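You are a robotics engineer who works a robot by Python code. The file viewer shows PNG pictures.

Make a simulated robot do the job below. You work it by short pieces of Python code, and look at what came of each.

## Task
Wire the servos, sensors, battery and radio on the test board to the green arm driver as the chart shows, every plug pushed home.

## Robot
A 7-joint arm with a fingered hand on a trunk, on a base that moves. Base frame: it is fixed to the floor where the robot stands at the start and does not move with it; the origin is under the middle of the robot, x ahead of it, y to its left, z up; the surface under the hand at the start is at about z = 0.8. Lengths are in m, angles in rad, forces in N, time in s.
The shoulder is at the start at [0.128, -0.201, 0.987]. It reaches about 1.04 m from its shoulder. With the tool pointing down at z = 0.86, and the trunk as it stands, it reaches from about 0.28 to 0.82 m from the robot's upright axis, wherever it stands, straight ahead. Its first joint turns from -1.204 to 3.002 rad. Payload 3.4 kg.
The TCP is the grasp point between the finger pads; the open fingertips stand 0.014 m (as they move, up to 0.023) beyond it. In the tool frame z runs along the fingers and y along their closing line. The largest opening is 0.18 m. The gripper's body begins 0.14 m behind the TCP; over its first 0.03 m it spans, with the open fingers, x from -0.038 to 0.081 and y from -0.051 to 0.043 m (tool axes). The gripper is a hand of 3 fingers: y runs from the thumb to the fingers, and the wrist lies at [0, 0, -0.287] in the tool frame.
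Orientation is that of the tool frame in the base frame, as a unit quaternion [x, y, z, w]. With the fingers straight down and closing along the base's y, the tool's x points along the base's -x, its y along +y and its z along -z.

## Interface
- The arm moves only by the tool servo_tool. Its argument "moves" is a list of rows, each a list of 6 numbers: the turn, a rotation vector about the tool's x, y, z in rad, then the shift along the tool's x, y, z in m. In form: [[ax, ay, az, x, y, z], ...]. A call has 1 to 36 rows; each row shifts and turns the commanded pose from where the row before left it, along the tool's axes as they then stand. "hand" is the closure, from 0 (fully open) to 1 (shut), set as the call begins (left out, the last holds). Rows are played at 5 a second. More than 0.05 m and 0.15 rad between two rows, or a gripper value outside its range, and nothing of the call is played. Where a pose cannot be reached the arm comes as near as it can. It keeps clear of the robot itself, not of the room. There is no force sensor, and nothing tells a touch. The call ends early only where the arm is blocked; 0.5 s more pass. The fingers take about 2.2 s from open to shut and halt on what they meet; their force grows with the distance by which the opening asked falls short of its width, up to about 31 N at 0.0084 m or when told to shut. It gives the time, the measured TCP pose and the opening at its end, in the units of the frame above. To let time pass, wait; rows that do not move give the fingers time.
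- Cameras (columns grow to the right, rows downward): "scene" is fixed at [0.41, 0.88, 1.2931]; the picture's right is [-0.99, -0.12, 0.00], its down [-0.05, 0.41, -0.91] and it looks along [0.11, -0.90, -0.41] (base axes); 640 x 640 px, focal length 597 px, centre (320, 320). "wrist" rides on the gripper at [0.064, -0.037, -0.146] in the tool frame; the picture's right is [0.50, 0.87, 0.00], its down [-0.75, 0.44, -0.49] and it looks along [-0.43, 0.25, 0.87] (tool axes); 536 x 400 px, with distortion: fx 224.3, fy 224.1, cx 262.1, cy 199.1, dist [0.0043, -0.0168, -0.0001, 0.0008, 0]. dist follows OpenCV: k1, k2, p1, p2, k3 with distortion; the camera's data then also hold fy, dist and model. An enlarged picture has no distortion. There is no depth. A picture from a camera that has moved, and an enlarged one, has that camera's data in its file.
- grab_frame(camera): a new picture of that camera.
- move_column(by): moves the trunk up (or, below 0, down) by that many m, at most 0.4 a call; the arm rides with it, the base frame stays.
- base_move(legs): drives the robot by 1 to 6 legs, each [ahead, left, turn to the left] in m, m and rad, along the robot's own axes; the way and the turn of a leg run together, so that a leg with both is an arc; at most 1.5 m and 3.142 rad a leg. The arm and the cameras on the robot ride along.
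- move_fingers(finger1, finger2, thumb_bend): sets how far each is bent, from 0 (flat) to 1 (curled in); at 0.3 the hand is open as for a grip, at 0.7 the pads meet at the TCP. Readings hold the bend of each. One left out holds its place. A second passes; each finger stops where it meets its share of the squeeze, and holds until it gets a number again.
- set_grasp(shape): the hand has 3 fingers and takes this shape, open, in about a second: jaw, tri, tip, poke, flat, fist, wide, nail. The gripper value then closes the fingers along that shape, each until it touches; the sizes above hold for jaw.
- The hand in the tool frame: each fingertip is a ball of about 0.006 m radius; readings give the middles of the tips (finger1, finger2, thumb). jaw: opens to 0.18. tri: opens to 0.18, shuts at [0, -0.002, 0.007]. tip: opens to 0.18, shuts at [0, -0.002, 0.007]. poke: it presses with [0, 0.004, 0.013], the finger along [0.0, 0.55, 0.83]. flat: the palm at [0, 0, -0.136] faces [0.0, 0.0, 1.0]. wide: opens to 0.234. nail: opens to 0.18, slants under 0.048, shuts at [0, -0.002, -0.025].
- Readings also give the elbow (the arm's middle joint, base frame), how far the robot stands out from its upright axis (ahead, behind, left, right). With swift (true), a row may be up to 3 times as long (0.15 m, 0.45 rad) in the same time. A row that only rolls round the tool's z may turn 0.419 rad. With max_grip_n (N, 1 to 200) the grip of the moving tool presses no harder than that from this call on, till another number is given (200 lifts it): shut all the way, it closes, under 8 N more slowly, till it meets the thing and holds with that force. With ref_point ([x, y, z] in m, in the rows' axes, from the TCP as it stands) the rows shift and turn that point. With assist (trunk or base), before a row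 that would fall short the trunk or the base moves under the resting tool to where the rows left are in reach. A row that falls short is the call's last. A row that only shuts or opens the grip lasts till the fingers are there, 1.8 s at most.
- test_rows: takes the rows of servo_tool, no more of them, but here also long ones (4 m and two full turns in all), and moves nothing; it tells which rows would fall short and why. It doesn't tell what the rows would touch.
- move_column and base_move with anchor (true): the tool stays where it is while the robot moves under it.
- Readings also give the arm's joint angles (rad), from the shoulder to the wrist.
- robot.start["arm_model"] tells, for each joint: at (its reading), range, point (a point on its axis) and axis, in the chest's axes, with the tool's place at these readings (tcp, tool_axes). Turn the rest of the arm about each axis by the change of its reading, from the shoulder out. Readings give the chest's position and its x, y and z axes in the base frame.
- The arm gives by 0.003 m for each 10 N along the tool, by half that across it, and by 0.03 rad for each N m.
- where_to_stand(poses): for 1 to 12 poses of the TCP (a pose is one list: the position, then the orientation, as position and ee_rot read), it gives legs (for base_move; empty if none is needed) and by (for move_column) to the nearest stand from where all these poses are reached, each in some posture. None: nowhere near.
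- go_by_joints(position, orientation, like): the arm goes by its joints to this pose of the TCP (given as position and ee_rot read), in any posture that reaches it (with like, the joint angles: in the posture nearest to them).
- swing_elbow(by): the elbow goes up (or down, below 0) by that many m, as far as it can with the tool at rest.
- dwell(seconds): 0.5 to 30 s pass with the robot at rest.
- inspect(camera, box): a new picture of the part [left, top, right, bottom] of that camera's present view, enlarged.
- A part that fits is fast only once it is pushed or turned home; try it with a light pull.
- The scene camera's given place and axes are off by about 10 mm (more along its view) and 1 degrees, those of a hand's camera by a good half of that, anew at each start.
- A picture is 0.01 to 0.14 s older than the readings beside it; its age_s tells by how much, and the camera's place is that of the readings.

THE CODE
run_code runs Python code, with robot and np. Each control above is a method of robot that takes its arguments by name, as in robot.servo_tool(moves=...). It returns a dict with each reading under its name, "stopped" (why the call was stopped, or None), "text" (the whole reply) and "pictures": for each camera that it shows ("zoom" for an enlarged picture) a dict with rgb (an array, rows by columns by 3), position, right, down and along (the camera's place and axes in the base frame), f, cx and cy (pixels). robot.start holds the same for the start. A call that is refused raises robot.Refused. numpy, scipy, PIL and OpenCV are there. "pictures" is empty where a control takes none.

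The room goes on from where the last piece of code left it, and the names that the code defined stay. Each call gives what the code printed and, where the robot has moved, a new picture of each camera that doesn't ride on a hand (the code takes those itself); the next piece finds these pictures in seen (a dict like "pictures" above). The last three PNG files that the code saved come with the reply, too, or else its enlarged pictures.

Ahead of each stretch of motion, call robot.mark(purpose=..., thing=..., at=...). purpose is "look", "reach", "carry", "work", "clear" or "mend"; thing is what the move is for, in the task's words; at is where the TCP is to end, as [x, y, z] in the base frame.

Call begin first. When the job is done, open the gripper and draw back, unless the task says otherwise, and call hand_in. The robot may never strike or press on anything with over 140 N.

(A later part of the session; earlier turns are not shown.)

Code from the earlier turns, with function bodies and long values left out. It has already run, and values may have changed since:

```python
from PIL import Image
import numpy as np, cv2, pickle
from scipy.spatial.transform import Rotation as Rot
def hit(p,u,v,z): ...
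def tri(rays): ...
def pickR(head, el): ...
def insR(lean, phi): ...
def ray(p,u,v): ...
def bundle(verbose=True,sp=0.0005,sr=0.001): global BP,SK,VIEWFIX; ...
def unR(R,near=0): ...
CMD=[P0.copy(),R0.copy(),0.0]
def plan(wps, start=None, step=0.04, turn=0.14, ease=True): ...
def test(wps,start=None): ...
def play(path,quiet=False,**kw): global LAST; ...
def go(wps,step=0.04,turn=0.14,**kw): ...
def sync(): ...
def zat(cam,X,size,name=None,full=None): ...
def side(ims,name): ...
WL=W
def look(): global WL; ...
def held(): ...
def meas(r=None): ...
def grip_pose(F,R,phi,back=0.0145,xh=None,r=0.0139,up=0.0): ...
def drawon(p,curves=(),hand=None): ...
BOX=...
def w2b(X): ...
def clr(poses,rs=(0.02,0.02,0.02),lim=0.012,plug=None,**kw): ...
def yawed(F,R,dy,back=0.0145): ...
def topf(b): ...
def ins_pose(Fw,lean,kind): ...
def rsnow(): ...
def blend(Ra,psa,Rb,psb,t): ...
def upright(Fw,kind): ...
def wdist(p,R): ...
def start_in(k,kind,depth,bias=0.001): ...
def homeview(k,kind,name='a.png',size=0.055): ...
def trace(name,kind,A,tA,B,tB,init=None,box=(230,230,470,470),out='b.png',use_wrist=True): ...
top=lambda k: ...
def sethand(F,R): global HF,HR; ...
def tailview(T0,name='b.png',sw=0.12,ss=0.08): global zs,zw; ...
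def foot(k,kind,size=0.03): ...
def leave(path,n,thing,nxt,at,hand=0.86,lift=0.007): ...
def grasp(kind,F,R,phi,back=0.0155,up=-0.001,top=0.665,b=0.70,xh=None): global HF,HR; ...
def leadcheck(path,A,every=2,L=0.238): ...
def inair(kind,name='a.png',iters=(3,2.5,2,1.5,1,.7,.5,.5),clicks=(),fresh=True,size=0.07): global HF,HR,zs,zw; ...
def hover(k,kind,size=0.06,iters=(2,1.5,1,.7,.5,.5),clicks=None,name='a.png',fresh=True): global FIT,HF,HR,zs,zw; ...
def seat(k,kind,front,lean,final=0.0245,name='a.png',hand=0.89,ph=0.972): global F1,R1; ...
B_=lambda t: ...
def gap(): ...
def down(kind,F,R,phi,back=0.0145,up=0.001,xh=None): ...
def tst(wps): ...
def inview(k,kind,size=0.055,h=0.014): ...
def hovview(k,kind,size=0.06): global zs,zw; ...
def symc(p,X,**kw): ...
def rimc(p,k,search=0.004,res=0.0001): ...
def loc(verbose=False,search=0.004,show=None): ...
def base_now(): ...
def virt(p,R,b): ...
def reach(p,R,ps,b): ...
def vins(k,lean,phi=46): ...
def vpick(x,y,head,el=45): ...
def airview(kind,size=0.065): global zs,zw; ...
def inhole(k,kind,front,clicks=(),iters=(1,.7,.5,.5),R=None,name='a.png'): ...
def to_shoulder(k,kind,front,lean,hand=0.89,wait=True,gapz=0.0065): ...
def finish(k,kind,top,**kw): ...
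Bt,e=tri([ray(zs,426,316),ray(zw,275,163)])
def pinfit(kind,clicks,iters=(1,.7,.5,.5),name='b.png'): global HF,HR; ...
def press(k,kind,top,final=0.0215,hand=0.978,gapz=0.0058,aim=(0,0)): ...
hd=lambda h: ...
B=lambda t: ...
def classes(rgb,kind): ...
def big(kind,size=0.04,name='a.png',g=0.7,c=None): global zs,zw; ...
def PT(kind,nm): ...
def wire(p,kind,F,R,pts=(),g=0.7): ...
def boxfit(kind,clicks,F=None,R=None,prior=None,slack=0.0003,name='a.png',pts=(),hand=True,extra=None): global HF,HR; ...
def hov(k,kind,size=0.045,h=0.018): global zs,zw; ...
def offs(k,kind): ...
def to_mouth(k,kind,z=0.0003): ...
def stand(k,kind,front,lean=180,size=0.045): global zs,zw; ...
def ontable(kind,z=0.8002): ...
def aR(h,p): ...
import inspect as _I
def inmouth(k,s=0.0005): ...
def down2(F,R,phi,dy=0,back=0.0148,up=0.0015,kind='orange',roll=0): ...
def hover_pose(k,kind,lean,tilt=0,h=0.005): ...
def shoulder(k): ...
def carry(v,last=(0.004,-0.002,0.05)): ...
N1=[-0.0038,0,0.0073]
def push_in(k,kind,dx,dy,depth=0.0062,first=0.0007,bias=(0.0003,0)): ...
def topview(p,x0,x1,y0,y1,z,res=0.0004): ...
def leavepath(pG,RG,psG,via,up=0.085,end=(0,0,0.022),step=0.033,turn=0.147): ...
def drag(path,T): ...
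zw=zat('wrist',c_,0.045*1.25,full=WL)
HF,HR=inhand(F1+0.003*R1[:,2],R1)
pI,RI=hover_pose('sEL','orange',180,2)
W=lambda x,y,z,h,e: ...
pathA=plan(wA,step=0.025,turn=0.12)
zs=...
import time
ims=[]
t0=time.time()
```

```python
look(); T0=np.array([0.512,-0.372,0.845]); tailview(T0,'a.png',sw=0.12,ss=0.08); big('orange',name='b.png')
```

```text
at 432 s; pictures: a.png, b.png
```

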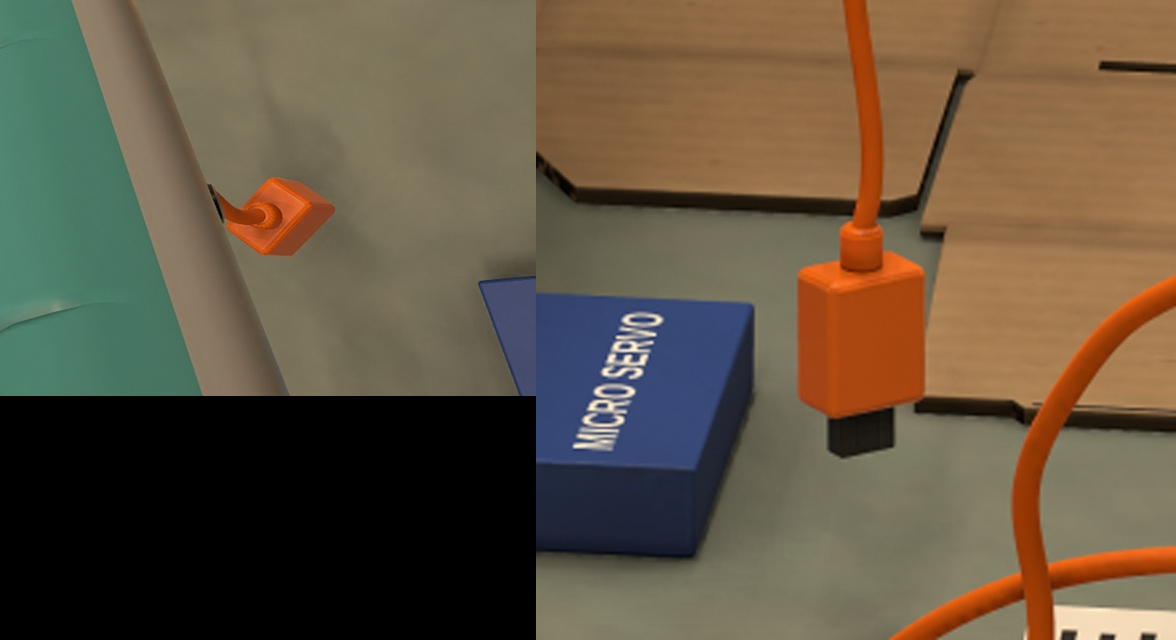

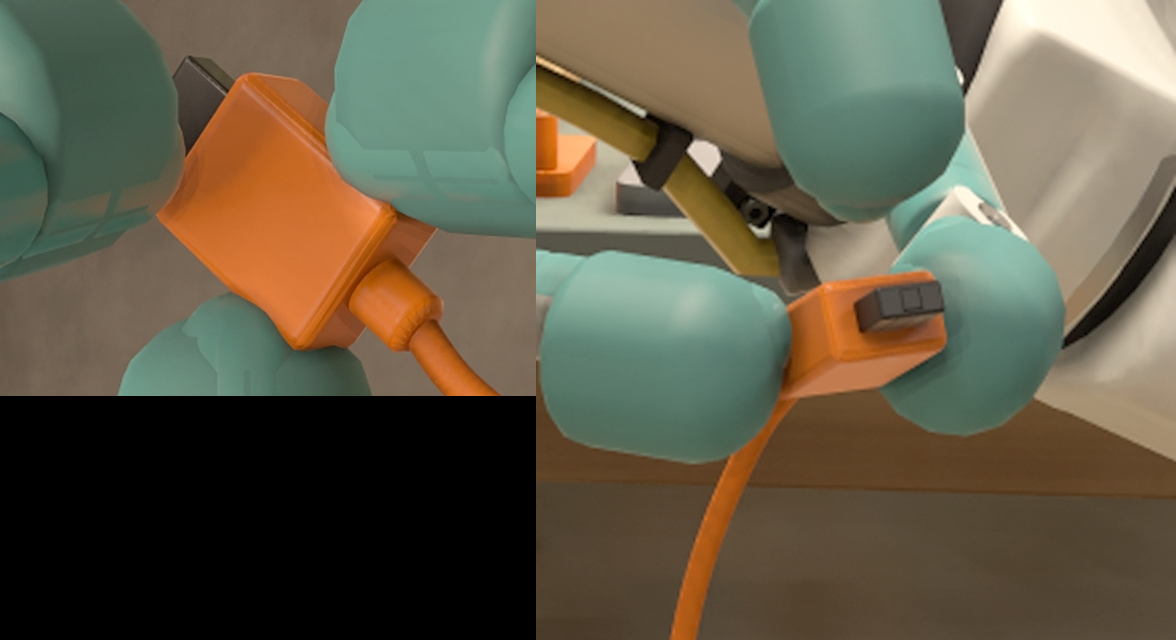

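```python
F6,R6=boxfit('orange',[('w','ft1',(243,73)),('w','fb1',(296,80)),('w','ft2',(157,214)),('w','rt1',(391,207)),('w','rt2',(295,350)),('w','rb2',(352,346)),('w','B',(423,327)),('w',N1,(199,57)),('s','ft1',(287,284)),('s','ft2',(397,271)),('s','fb1',(298,361)),('s','fb2',(411,345)),('s',[0,0,0.0073],(375,300))],name='c.png',slack=0.001)
tailview(T0,'a.png',sw=0.12,ss=0.08)
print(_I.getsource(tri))
Bt=tri([(zw,(262,215)),(zs,(326,226))]) if 'zip' not in _I.getsource(tri) else None
print(Bt)
```

```text
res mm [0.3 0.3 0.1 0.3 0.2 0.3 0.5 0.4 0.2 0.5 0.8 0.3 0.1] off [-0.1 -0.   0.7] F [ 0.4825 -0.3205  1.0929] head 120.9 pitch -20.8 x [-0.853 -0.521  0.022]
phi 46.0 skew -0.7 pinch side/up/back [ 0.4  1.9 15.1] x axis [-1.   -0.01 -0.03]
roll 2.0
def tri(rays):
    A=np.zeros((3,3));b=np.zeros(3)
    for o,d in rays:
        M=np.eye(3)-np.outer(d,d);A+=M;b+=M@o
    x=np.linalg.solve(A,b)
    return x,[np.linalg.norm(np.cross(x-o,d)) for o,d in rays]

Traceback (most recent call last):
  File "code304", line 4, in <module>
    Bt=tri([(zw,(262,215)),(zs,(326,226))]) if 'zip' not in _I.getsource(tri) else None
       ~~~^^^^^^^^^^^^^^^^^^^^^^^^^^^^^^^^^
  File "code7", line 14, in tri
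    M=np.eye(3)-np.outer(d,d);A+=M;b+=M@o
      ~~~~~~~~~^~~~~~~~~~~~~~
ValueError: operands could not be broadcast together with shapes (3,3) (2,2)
at 432 s; pictures: c.png, a.png
```

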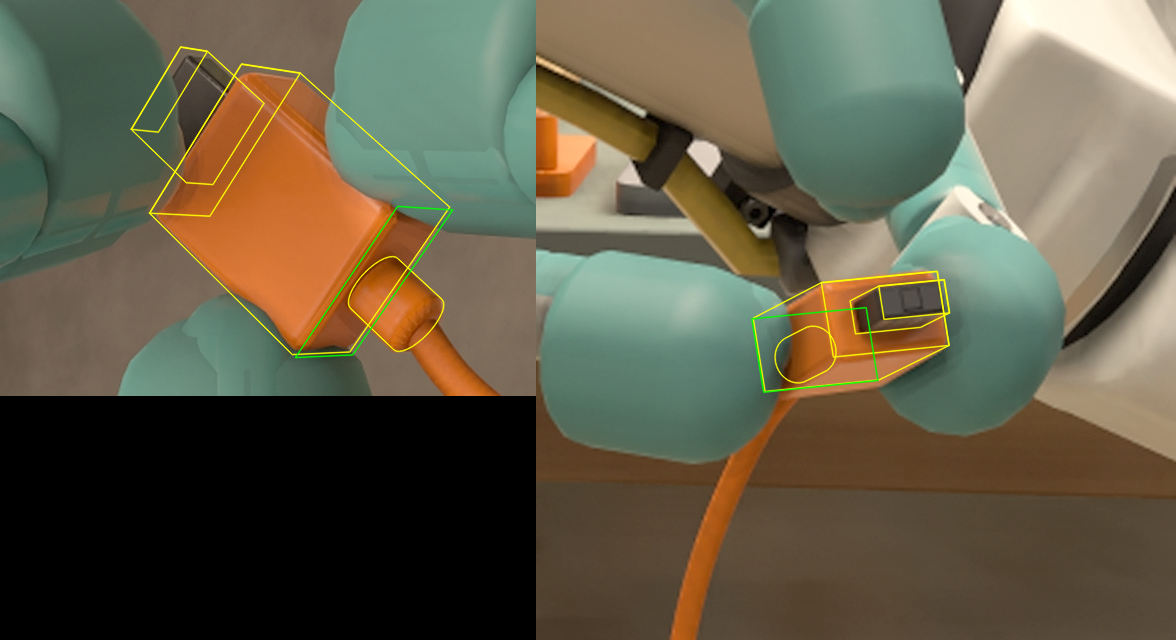

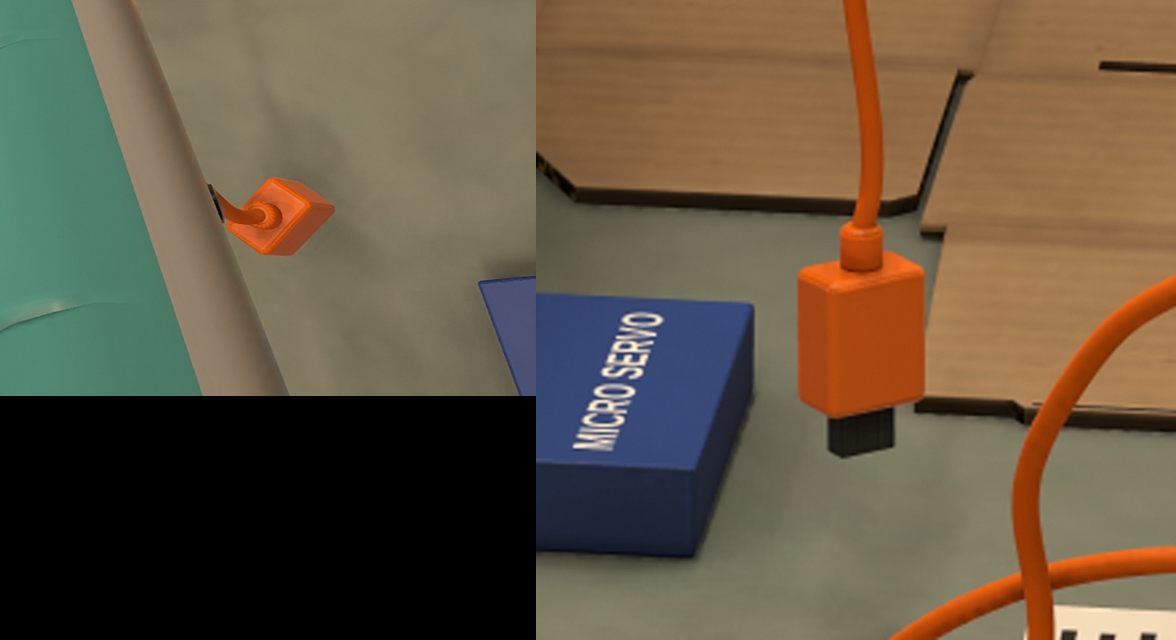

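```python
Bt,e=tri([ray(zw,262,215),ray(zs,326,226)]); print(Bt,e)
a_=hit(zw,228,232,Bt[2]-0.0055); b_=hit(zw,275,180,Bt[2]-0.0055); print(a_,b_,np.degrees(np.arctan2(*(b_-a_)[1::-1])))
print(hit(zs,694-536,555,0.8),hit(zs,754-536,392,0.8),hit(zs,916-536,410,0.8))
```

```text
[ 0.513  -0.3773  0.8567] [np.float64(0.000418752420164872), np.float64(0.00041875242016494287)]
[ 0.5043 -0.3793  0.8512] [ 0.5166 -0.3697  0.8512] 37.89500251595116
[ 0.5375 -0.396   0.8   ] [ 0.5355 -0.465   0.8   ] [ 0.5108 -0.46    0.8   ]
at 432 s; pictures: none, as the robot has not moved
```

```python
zl=zat('wrist',np.array([0.40,-0.25,0.83]),0.26,full=WL); zl2=zat('scene',np.array([0.40,-0.24,0.83]),0.24); Q=Rot.from_rotvec([0,0,BP[2]]).as_matrix()
pts=[np.array([[x,y,z] for x in xs for y in ys])@Q.T+[BP[0],BP[1],0] for nm,xs,ys,z in BOX if nm=='slabel']
side([drawon(zl,pts),drawon(zl2,pts)],'a.png')
def minclr(F,R,phi,dy,back=0.0157,rs=(0.0195,)*3,roll=0,names_=('board','slabel','servo','horn')):
    Fy,Ry=yawed(F,R,dy,back=back); xh=None
    if roll: x=np.cross(Ry[:,2],[0,0,1.]); xh=Rot.from_rotvec(Ry[:,2]*np.radians(roll)).apply(x)
    p_,R_=grip_pose(Fy,Ry,phi,back=back,up=0.0022,r=0.0162,xh=xh); d=clr([(p_,R_)],rs=rs,lim=0.02,leads={})
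    return min([d[k][0] for k in d if k in names_]+[20])
for k in ('sEL','sWR'):
  print(k,'hand heading',list(range(-50,-111,-10)))
  for al in (-50,-55,-60,-65,-70,-75,-80):
    P=SK[k][:2]+0.202*np.array([np.cos(np.radians(al)),np.sin(np.radians(al))])
    print(al,P.round(3),[minclr(np.r_[P,0.8048]+0.0157*hd(h)[:,2],hd(h),45,0) for h in range(-50,-111,-10)])
```

```text
sEL hand heading [-50, -60, -70, -80, -90, -100, -110]
-50 [ 0.5   -0.315] [-6.2, -5.9, -6.1, -4.1, -3.4, -7.5, -7.5]
-55 [ 0.486 -0.326] [-6.8, -3.8, -1.9, -6.7, -3.7, -1.8, -6.9]
-60 [ 0.471 -0.335] [-7.5, -6.8, -1.6, 0.8, -6.8, -5.6, -1.2]
-65 [ 0.455 -0.343] [-0.8, -7.5, -7.3, 4.5, 2.1, -6.7, -6.7]
-70 [ 0.439 -0.35 ] [-3.1, 3.5, -6.7, -2.4, 7.0, 3.7, -6.1]
-75 [ 0.422 -0.355] [-4.8, -3.3, 6.8, 3.2, 9.6, 6.3, 5.8]
-80 [ 0.405 -0.359] [3.1, -0.6, 2.2, 10.7, 14.5, 8.8, 3.6]
sWR hand heading [-50, -60, -70, -80, -90, -100, -110]
-50 [ 0.448 -0.314] [-6.2, -7.6, -7.5, -7.2, -3.4, -7.5, -7.5]
-55 [ 0.434 -0.325] [-6.8, -3.8, -5.1, -7.5, -6.8, -1.8, -6.9]
-60 [ 0.419 -0.334] [-7.5, -6.8, -1.6, -4.5, -6.8, -5.6, -1.2]
-65 [ 0.403 -0.342] [-0.8, -7.5, -7.3, 4.5, 0.6, -6.7, -6.7]
-70 [ 0.387 -0.349] [-3.1, 3.5, -6.7, -2.4, 7.0, 3.7, -6.1]
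-75 [ 0.37  -0.354] [-4.8, -3.3, 6.8, 3.2, 9.6, 6.3, 5.8]
-80 [ 0.353 -0.358] [3.1, -0.6, 2.2, 10.7, 14.5, 8.8, 3.6]
at 432 s; pictures: a.png
```

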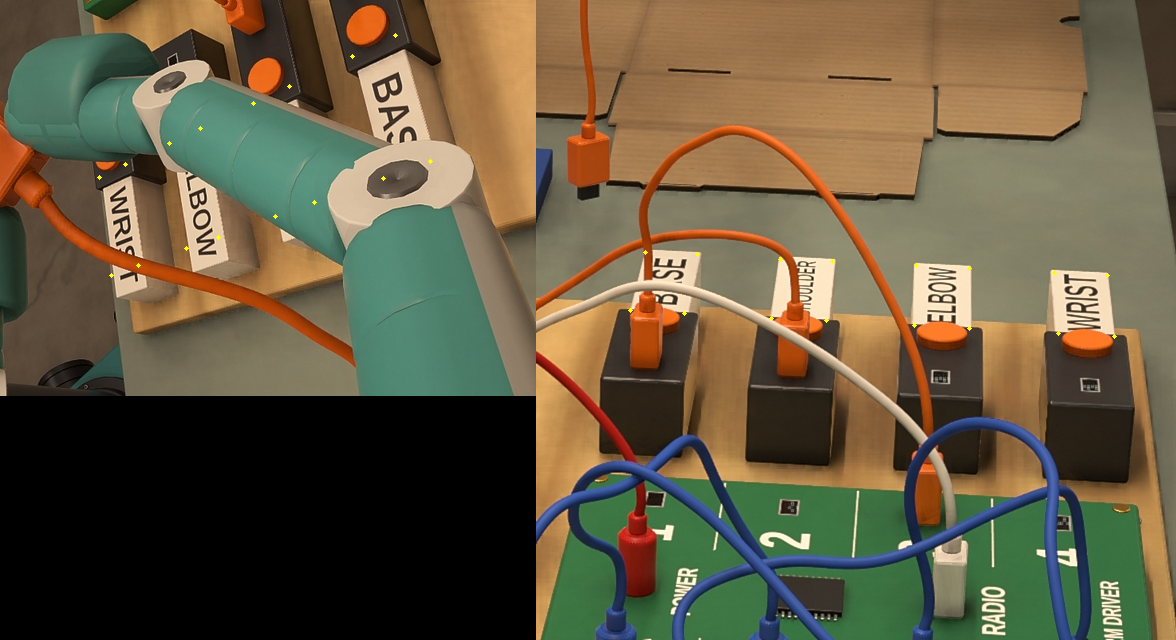

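```python
for uw,us in (((229,263),(379,263)),((196,270),(435,266)),((149,290),(514,270)),((117,297),(574,273))):
    X,e=tri([ray(zl,uw[0],uw[1]),ray(zl2,*us)]); print(X,w2b(X[None])[0].round(4),np.round(e,4))
for uv in ((134,332),(258,268),(176,293)): X=hit(zl,*uv,0.812); print(X,w2b(X[None])[0].round(4))
```

```text
[ 0.3775 -0.2786  0.8391] [-0.0154 -0.2781  0.8391] [0.0001 0.0001]
[ 0.3569 -0.2762  0.8393] [-0.036  -0.2762  0.8393] [0.0009 0.0009]
[ 0.326  -0.2776  0.8388] [-0.0669 -0.2783  0.8388] [0.0001 0.0001]
[ 0.3036 -0.2753  0.8394] [-0.0894 -0.2766  0.8394] [0.0003 0.0003]
[ 0.2898 -0.2889  0.812 ] [-0.1028 -0.2904  0.812 ]
[ 0.3762 -0.2766  0.812 ] [-0.0167 -0.2761  0.812 ]
[ 0.3234 -0.2749  0.812 ] [-0.0696 -0.2757  0.812 ]
at 432 s; pictures: none, as the robot has not moved
```

```python
for i,b in enumerate(BOX):
    if b[0]=='slabel': BOX[i]=('slabel',(b[1][0]-0.0005,b[1][1]+0.0005),(-0.2778,-0.205),0.8392)
hs=list(range(-40,-111,-10))
for phi in (45,49):
  print('phi',phi,'hand heading',hs)
  for al in (-45,-50,-55,-60,-65,-70,-75,-80,-85,-90):
    P=SK['sEL'][:2]+0.202*np.array([np.cos(np.radians(al)),np.sin(np.radians(al))])
    print(al,P.round(3),[minclr(np.r_[P,0.8048]+0.0157*hd(h)[:,2],hd(h),phi,0) for h in hs])
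```

```text
phi 45 hand heading [-40, -50, -60, -70, -80, -90, -100, -110]
-45 [ 0.513 -0.303] [-6.2, -6.2, -6.2, -6.2, -8.5, -8.5, -8.5, -6.2]
-50 [ 0.5   -0.315] [-6.2, -6.2, -5.9, -5.9, -4.1, -6.8, -8.5, -8.5]
-55 [ 0.486 -0.326] [-7.5, -5.8, -3.8, -3.0, -7.2, -1.7, -1.8, -7.5]
-60 [ 0.471 -0.335] [-7.5, -7.5, -6.3, -1.6, -3.8, -7.5, -4.1, -1.2]
-65 [ 0.455 -0.343] [-0.7, -4.6, -7.5, -7.5, 2.7, -3.9, -6.6, -6.9]
-70 [ 0.439 -0.35 ] [-7.5, -1.3, 1.4, -6.4, -6.4, 2.2, 0.1, -6.4]
-75 [ 0.422 -0.355] [-4.9, -6.4, -3.2, 5.9, -3.0, -0.1, -0.7, 4.1]
-80 [ 0.405 -0.359] [1.3, -1.6, -5.6, -3.0, 7.3, 4.0, -1.2, -2.6]
-85 [ 0.387 -0.362] [-3.0, -0.8, 2.8, -3.0, -0.6, 9.0, 3.7, -2.8]
-90 [ 0.37  -0.362] [-0.4, -3.0, -2.3, 6.1, 0.3, 7.0, 3.2, 4.8]
phi 49 hand heading [-40, -50, -60, -70, -80, -90, -100, -110]
-45 [ 0.513 -0.303] [-6.2, -6.2, -6.2, -6.2, -8.5, -8.5, -8.5, -6.2]
-50 [ 0.5   -0.315] [-6.2, -6.2, -4.8, -4.8, -3.3, -6.9, -8.5, -8.5]
-55 [ 0.486 -0.326] [-7.5, -2.5, -2.3, -0.6, -5.8, 0.9, 0.3, -7.5]
-60 [ 0.471 -0.335] [-7.5, -7.5, -4.7, 0.6, 0.5, -5.3, -3.1, 1.0]
-65 [ 0.455 -0.343] [1.4, -5.6, -7.5, -6.9, 3.2, 0.1, -4.4, -6.9]
-70 [ 0.439 -0.35 ] [-6.9, 2.7, 0.3, -4.2, -1.7, 5.5, 2.7, -3.0]
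-75 [ 0.422 -0.355] [-2.1, -2.8, 0.2, 6.2, 1.8, 5.2, 3.4, 6.4]
-80 [ 0.405 -0.359] [6.0, -0.1, -1.0, 1.2, 10.5, 8.7, 4.2, 1.8]
-85 [ 0.387 -0.362] [1.5, 4.0, 4.1, 2.1, 4.7, 13.0, 8.2, 2.5]
-90 [ 0.37  -0.362] [2.5, 1.2, 2.6, 8.1, 5.5, 11.6, 7.7, 8.6]
at 432 s; pictures: none, as the robot has not moved
```

```python
pI,RI=hover_pose('sEL','orange',180,2); psI=np.degrees(unR(RI,np.radians(270))[1]); print(pI,psI,clr([(pI-[0,0,0.008],RI)],rs=rsnow()))
def smooth(p1,R1_,ps1,n):
    p0,R0_,ps0=CMD; out=[]
    for t in np.arange(1,n+1)/n:
        s=t-np.sin(2*np.pi*t)/(2*np.pi); R,ps=blend(R0_,ps0,R1_,np.radians(ps1),s); q=p0+(p1-p0)*s; q[2]=p0[2]+(p1[2]-p0[2])*t**2.5; out.append((q,R,np.radians(ps)))
    return out
w0=W(0.409,-0.369,1.075,117,25); p1=smooth(*w0,9)
wB=[W(0.403,-0.346,1.048,117,33),W(0.39,-0.286,1.008,124,52),W(0.376,-0.215,0.955,147,88),(pI+[0.004,-0.01,0.036],*blend(pickR(147,88),np.radians(237),RI,np.radians(psI),0.82)),(pI+[0,0,0.014],RI,psI)]
p2=plan(wB,start=p1[-1],step=0.022,turn=0.11); print(len(p2),test([w0]+wB+[(pI,RI,psI)]),clr(p2,rs=rsnow(),plug='orange',lim=0.02)); print(drag(p2[2:],[0.42,-0.377,0.81])[::2])
h=hd(-80); pt,Rt=grip_pose(np.array([0.412,-0.374,0.8048]),h,47,back=0.0157,up=0.0012,r=0.0162)
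for hh in (-80,-95,-105): 
    pt,Rt=grip_pose(np.array([0.412,-0.374,0.8048]),hd(hh),47,back=0.0157,up=0.0012,r=0.0162); print(hh,test([(np.array([0.40,-0.3,0.98]),insR(30,0),120),(pt+[0,0,0.05],Rt,hh+90),(pt,Rt,hh+90)]))
```

```text
[ 0.3565 -0.1604  0.8725] 269.66767976678335 {'servo': (3.5, 'f2.0', 0)}
22 (7, 'every row is in reach') {'servo': (19.0, 'tip', 21)}
[[0.42, -0.377, 0.216], [0.42, -0.377, 0.205], [0.42, -0.377, 0.202], [0.42, -0.377, 0.203], [0.42, -0.377, 0.206], [0.42, -0.377, 0.212], [0.419, -0.374, 0.216], [0.417, -0.364, 0.214], [0.415, -0.355, 0.212], [0.414, -0.349, 0.211]]
-80 (11, 'every row is in reach')
-95 (12, 'every row is in reach')
-105 (12, 'would fall short: row 12 (row 12: joint 3, 7 at its end (1 is at the shoulder); short by 0.005 m and 0.017 rad; another posture of the arm reaches the last pose; with assist the robot looks for a place from which the rows are in reach)')
at 432 s; pictures: scene
```

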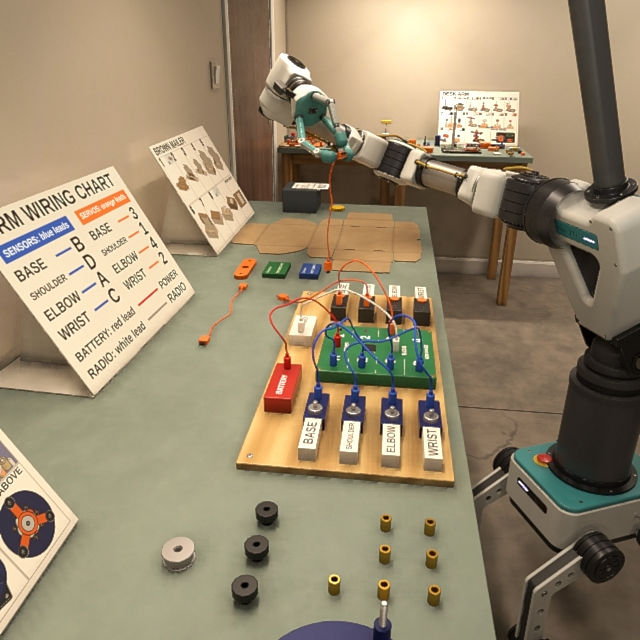

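```python
play(p1+p2); airview('orange'); big('orange',name='b.png')
Image.fromarray(zat('scene',np.array([0.41,-0.33,0.83]),0.18)['rgb']).save('c.png')
```

```text
t 439.2 stop None p [ 0.3562 -0.1631  0.887 ] err mm [-0.3 -2.7  0.4] (read [-0.3 -0.6 -1.6] ) mrad [ 0.2 -2.2  6.3] q [ 2.57  0.31 -1.61  2.31 -1.58  1.82 -0.84]
   bend [0.66, 0.66, 0.67] tips [[12.8, 7.4, 10.4], [-11.9, 7.4, 9.3], [-0.3, -12.6, 7.4]]
  n 3 true err mm [-0.6 -1.6 -0.6] front above [-0.3 -1.4 26.4]
gap 24.7
at 439 s; pictures: scene, a.png, b.png, c.png
```

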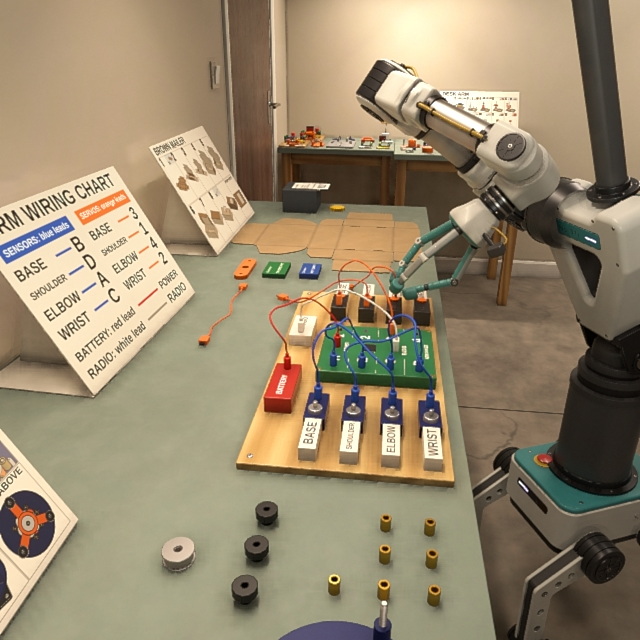

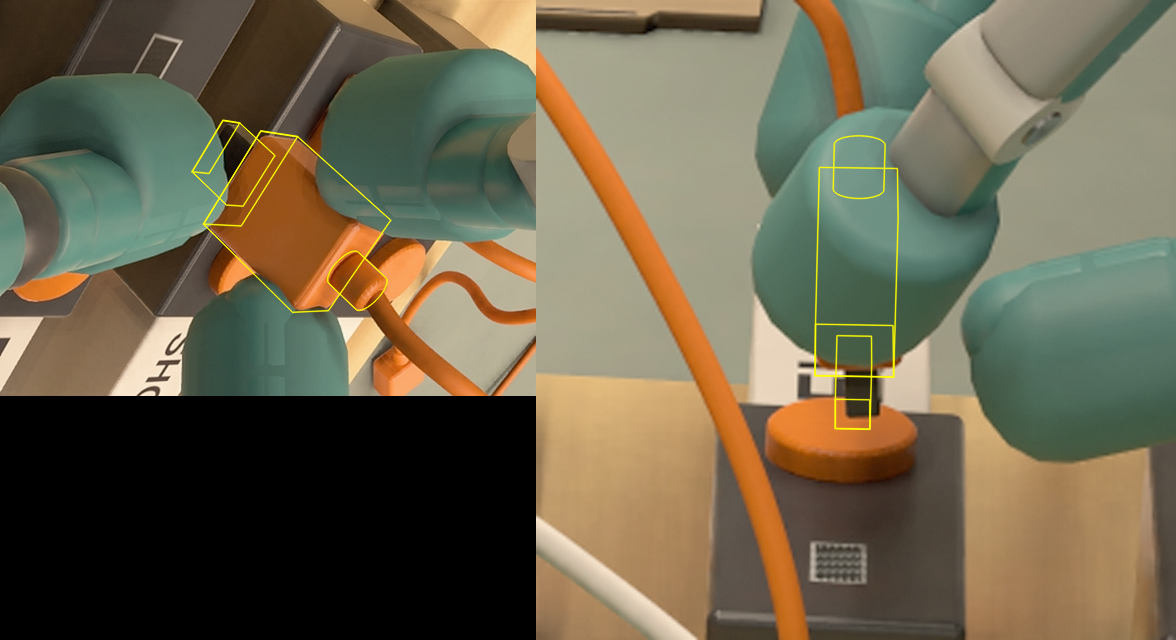

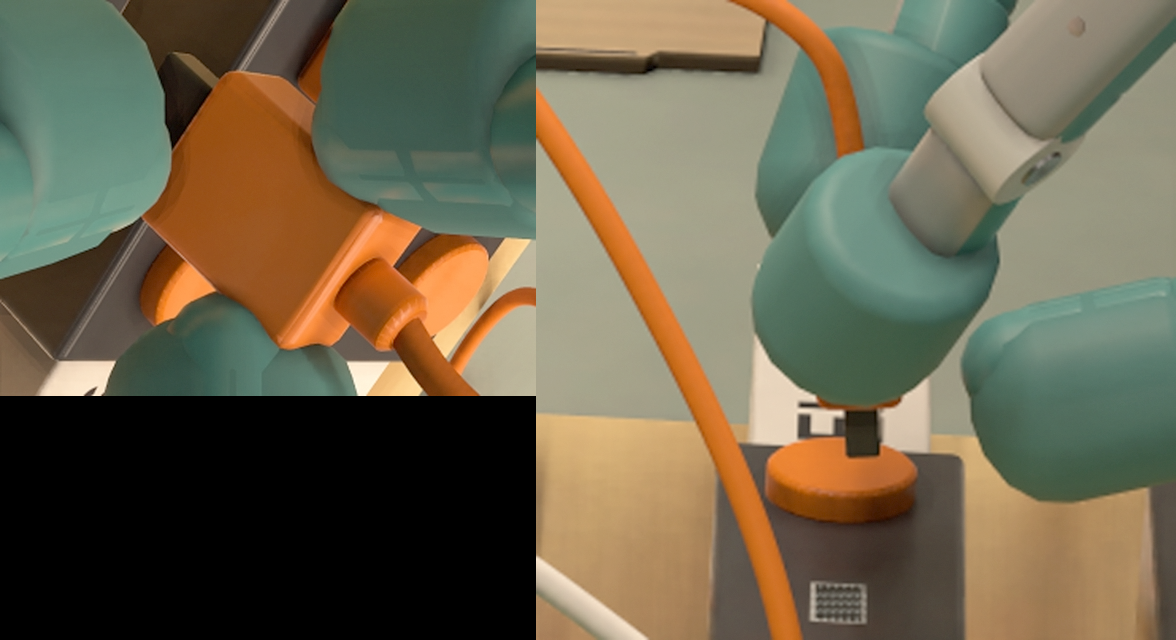

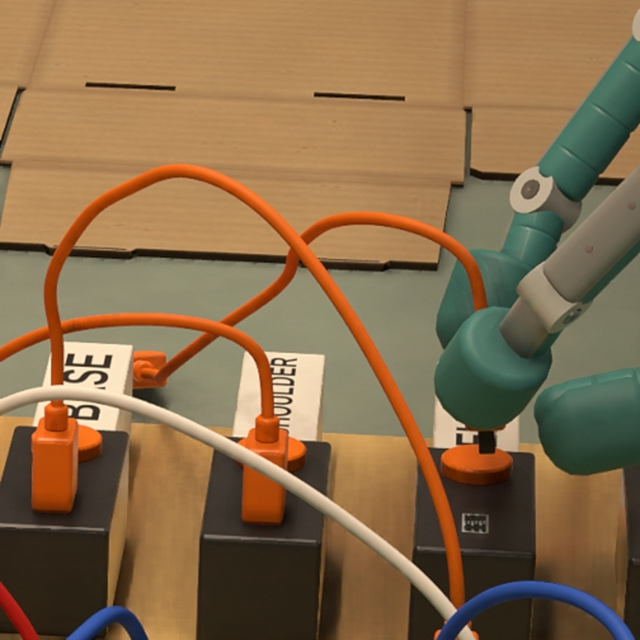

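```python
F6,R6=boxfit('orange',[('w','ft1',(227,71)),('w','fb1',(281,76)),('w','ft2',(140,214)),('w','rt1',(378,208)),('w','rt2',(282,349)),('w','rb2',(332,344)),('w','B',(408,332)),('w',N1,(179,53)),('s',N1,(327,456)),('s',N1,(327,456)),('s','ft1',(363,406)),('s','fb1',(283,407)),('s',[0,0,-0.029],(313,150))],name='c.png')
offs('sEL','orange'); sync(); pI,RI=hover_pose('sEL','orange',180,2); print(clr([(pI-[0,0,0.008],RI)],rs=rsnow()))
go([(pI,RI)],step=0.008); loc(); hov('sEL','orange')
```

```text
res mm [0.1 0.2 0.3 0.6 0.5 0.3 0.5 0.4 0.2 0.2 0.3 0.6 0.2] off [ 0.1 -0.1  0.4] F [ 0.3688 -0.1613  0.869 ] head 163.5 pitch 84.5 x [-0.002 -1.    -0.027]
phi 49.2 skew 0.8 pinch side/up/back [ 0.4  2.1 14.6] x axis [-1.   -0.02  0.  ]
roll -0.3
tip [-1.6 -0.9 18.8] top leans [ 5.2 -1.6] yaw 1.3
{'servo': (1.5, 'f2.1', 0)}
t 440.3 stop None p [ 0.3575 -0.1622  0.8717] err mm [ 1.4 -2.2  0.4] (read [1.4 0.3 1.2] ) mrad [-2.1 -2.5 -6.2] q [ 2.64  0.22 -1.7   2.3  -1.59  1.79 -0.76]
   bend [0.66, 0.66, 0.67] tips [[12.8, 7.4, 10.4], [-11.9, 7.4, 9.3], [-0.3, -12.6, 7.4]]
  n 3 true err mm [ 1.8  0.2 -0.6] front above [ 2.1  0.2 12.4]
tip [1.9 0.2 4.4] top leans [2. 0.] yaw -0.1
at 440 s; pictures: scene, c.png, a.png, b.png
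```

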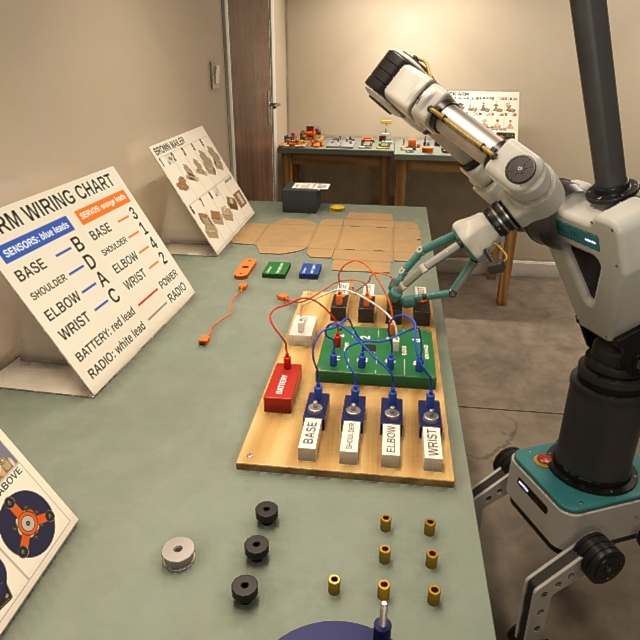

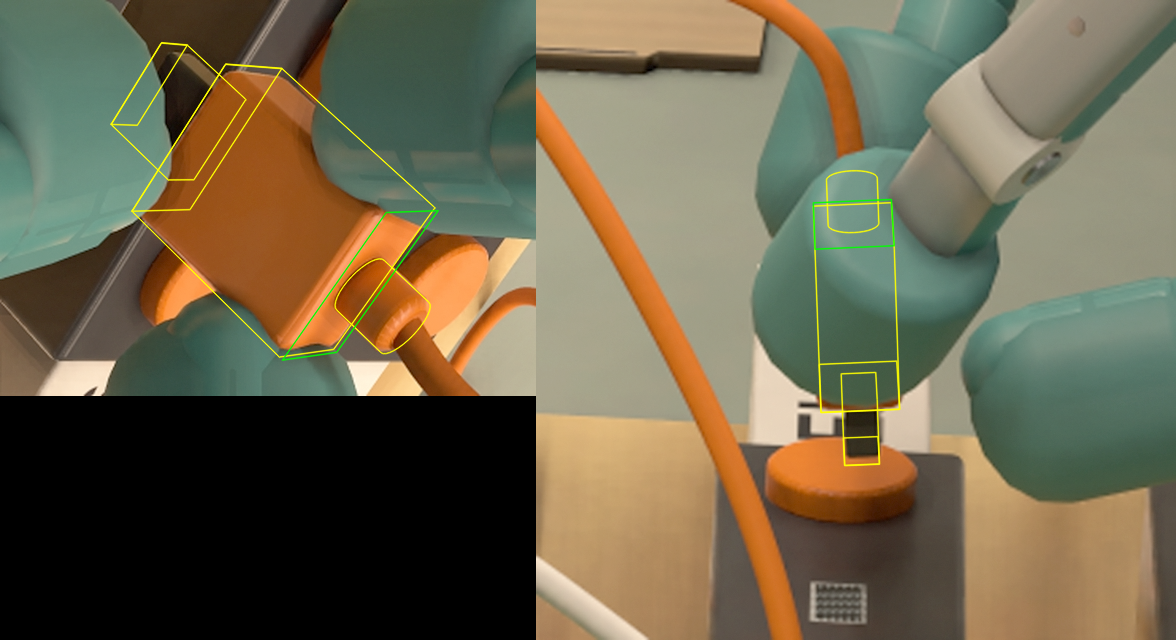

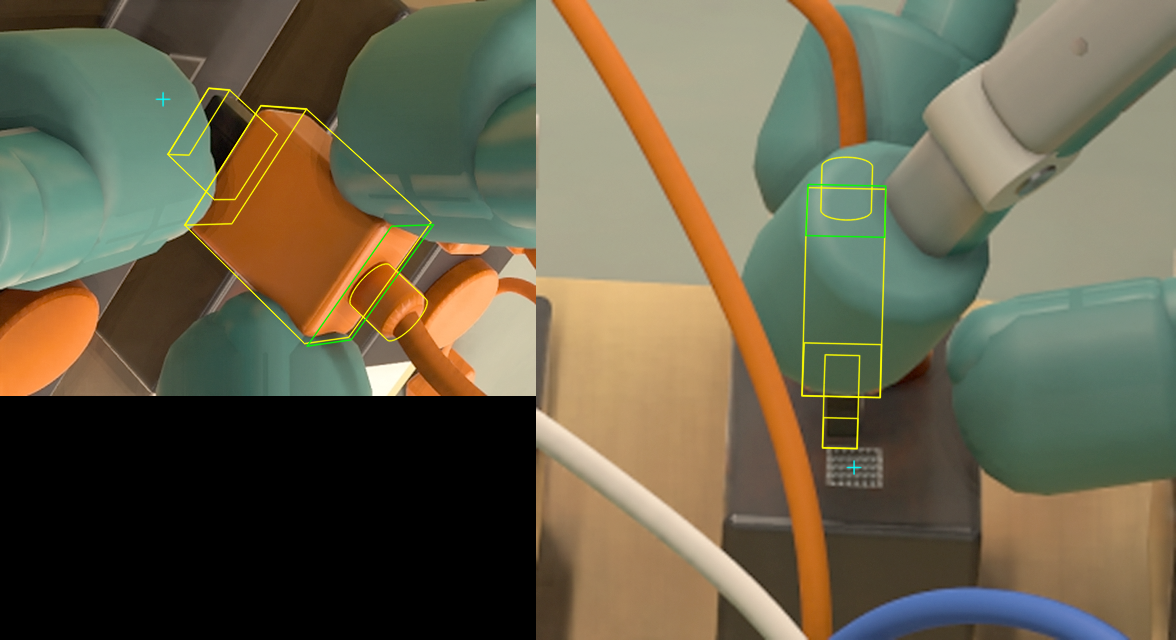

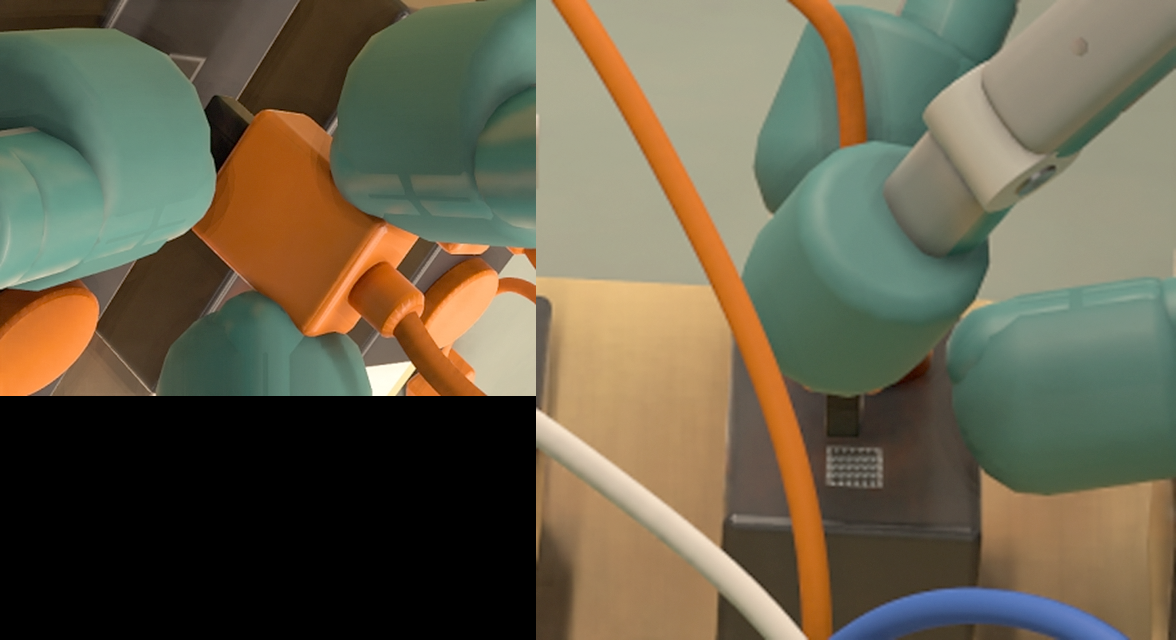

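```python
HF=HF+meas()[1].T@np.array([-0.0003,0,0.0002])
robot.mark(purpose='work',thing='orange plug into the ELBOW servo',at=(SK['sEL']+[0,0,0.033]).tolist())
to_mouth('sEL','orange',z=0.0)
```

```text
t 441.2 stop None p [ 0.3566 -0.16    0.8666] err mm [0.2 0.1 0.5] (read [-0.5 -0.4 -0.6] ) mrad [-1.4 -1.1 -1.8] q [ 2.63  0.21 -1.71  2.3  -1.59  1.78 -0.74]
   bend [0.66, 0.66, 0.67] tips [[12.8, 7.4, 10.4], [-11.9, 7.4, 9.3], [-0.3, -12.6, 7.4]]
  n 3 true err mm [-0.6 -0.1  0.4] front above [-0.3 -0.2  8.4]
tip [-0.6 -0.2  0.4] top leans [2.  0.1] yaw -0.2
at 441 s; pictures: scene, a.png, b.png
```

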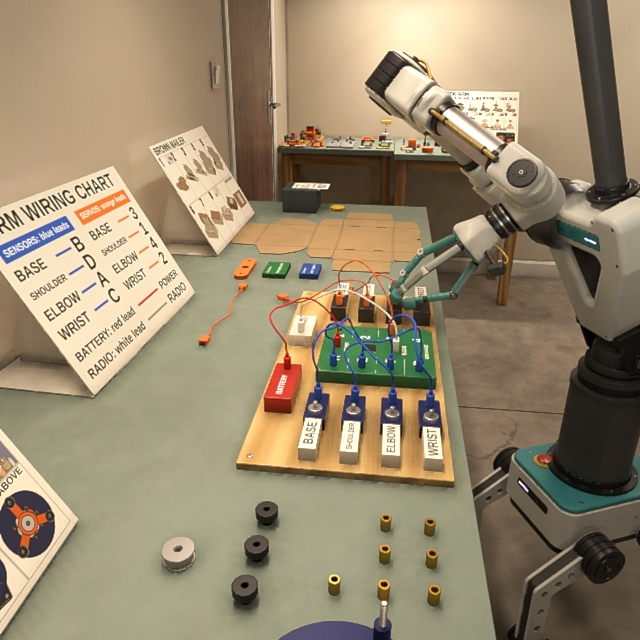

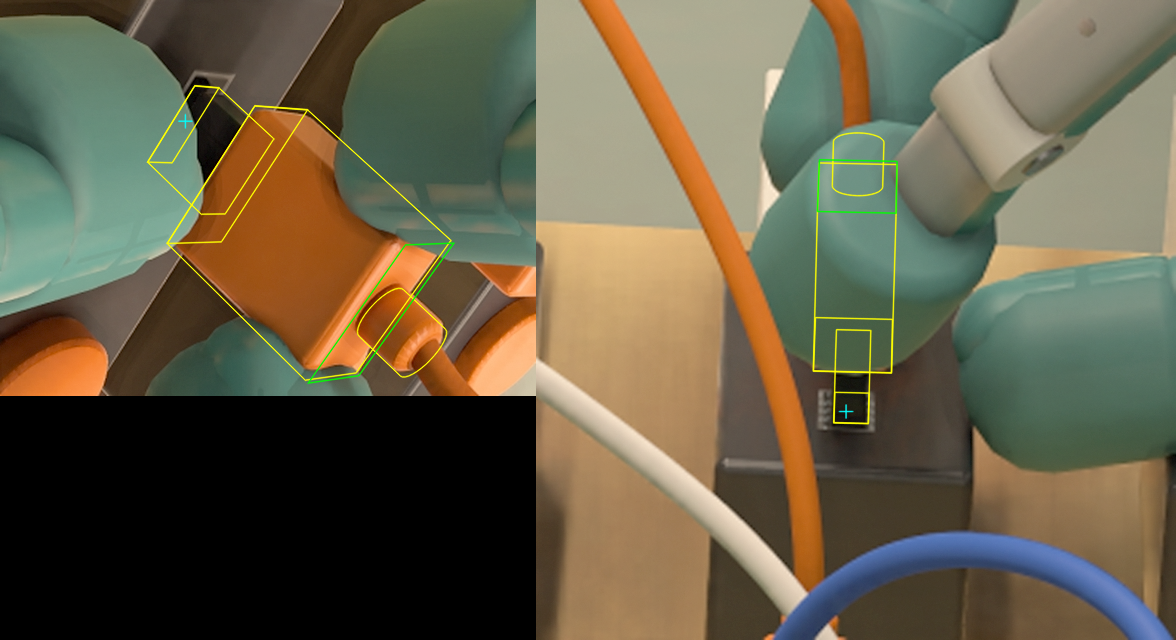

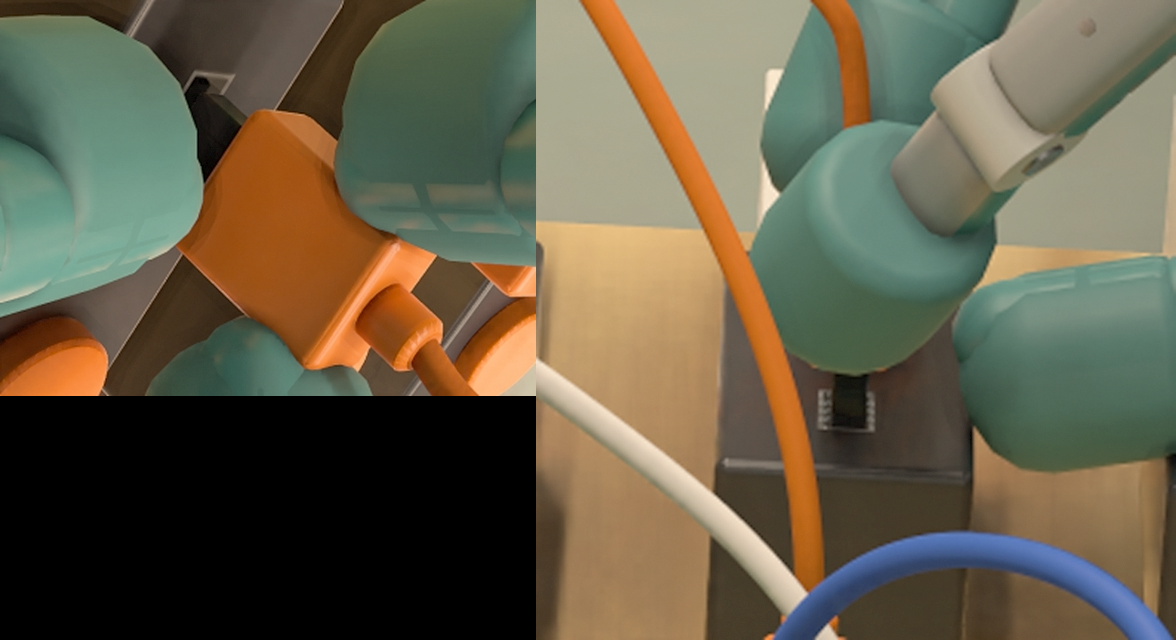

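```python
push_in('sEL','orange',0.0005,0.0002,depth=0.0063,first=0.0007,bias=(0.0002,0))
```

```text
t 442.3 stop None p [ 0.3557 -0.1615  0.8616] err mm [-1.3 -1.7  1.7] (read [-1.6 -1.3  3.3] ) mrad [-1.7 -3.6 -1.1] q [ 2.62  0.2  -1.72  2.31 -1.6   1.78 -0.73]
   bend [0.65, 0.66, 0.67] tips [[13.0, 9.4, 11.3], [-11.8, 9.1, 9.9], [-0.3, -12.6, 7.4]]
  n 2 true err mm [-1.1 -0.3  1.8] front above [-0.1 -0.1  3.5]
tip [-0.3 -0.1 -4.5] top leans [1.8 0.1] yaw -0.1
0.024841296262473903
at 442 s; pictures: scene, a.png, b.png
```

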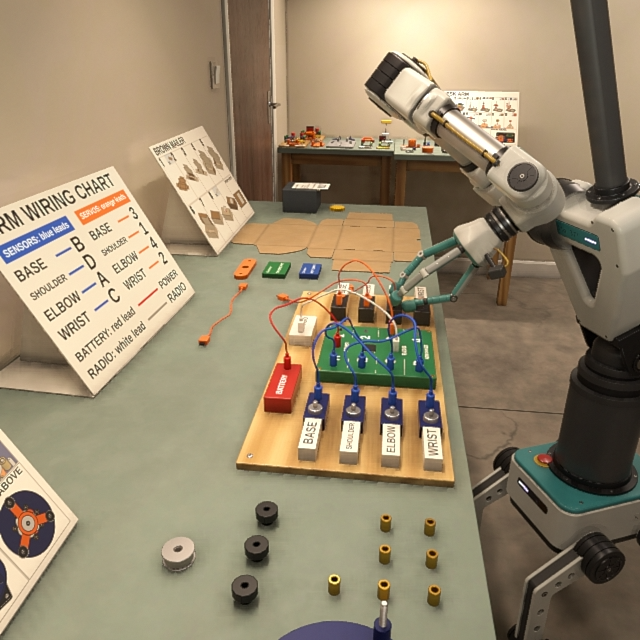

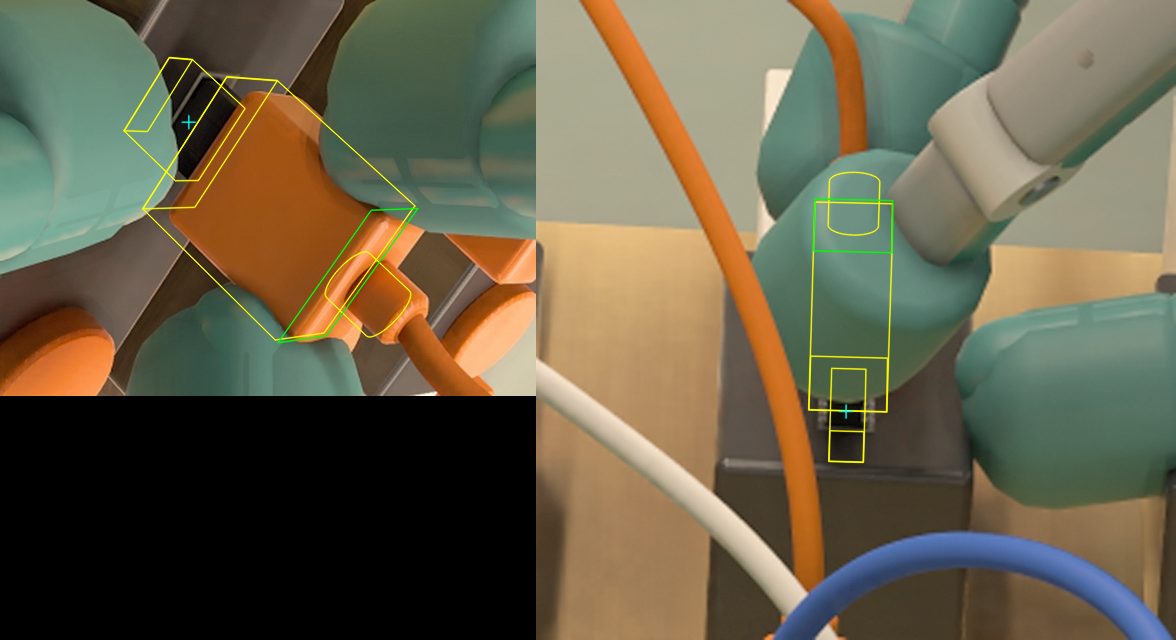

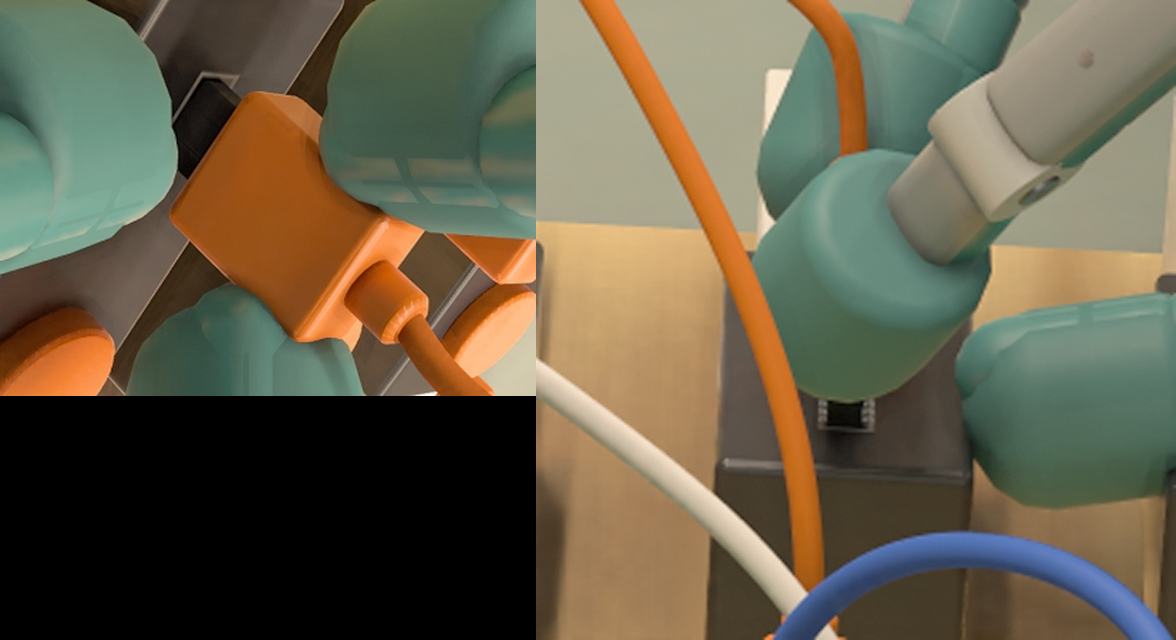

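```python
Fs=SK['sEL']+[0,0,0.0055]
F6,R6=boxfit('orange',[('w','ft1',(249,92)),('w','fb1',(300,96)),('w','ft2',(170,218)),('w','rt1',(387,216)),('w','rt2',(296,342)),('w','rb2',(346,338)),('w','B',(412,326)),('s','B',(317,160))],F=Fs,R=held()[1],prior=inmouth('sEL',0.0004),name='c.png')
offs('sEL','orange'); print((F6-SK['sEL'])*1e3)
for lean in (165,150,135):
    Rv=insR(lean,0); print(lean,clr([(SK['sEL']+[0,0,0.04],Rv)],rs=(0.0185,)*3,lim=0.015),clr([(SK['sEL']+[0,0,0.032],Rv)],rs=(0.008,)*3,lim=0.015))
if F6[2]-SK['sEL'][2]<0.0063:
    to_shoulder('sEL','orange',0.0068,155,hand=0.865); loc(); Fs,Rs=stand('sEL','orange',0.006,180)
```

```text
res mm [0.1 0.3 0.1 0.3 0.6 0.3 0.4 0.4] off [ 0.2 -0.1  0.3] F [ 0.3702 -0.1598  0.8482] head -133.1 pitch 88.7 x [-0.025 -0.999  0.012]
phi 48.0 skew 0.2 pinch side/up/back [-0.   0.3 12.9] x axis [-1.   -0.01 -0.  ]
roll 0.2
tip [ 0.5  0.3 -2.1] top leans [0.6 0.7] yaw -0.1
[0.4738 0.4724 5.7345]
165 {'lead o1': (12.4, 'f0.2', 0)} {}
150 {'lead o1': (14.1, 'f0.2', 0)} {}
135 {} {}
t 444.8 stop None p [ 0.3681 -0.1606  0.884 ] err mm [-1.6 -0.3  1.3] (read [ 0.5 -0.3  1.3] ) mrad [-0.1 -0.4  1.3] q [ 2.39  0.63 -1.61  1.89 -1.16  1.67 -1.03]
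   bend [0.64, 0.65, 0.65] tips [[16.8, 10.4, 7.9], [-15.9, 9.5, 7.2], [0.8, -17.6, 7.6]]
  n 3 true err mm [-1.9  0.3  1.1] front above [-1.7  1.  21.9]
at 445 s; pictures: scene, c.png, a.png, b.png
```

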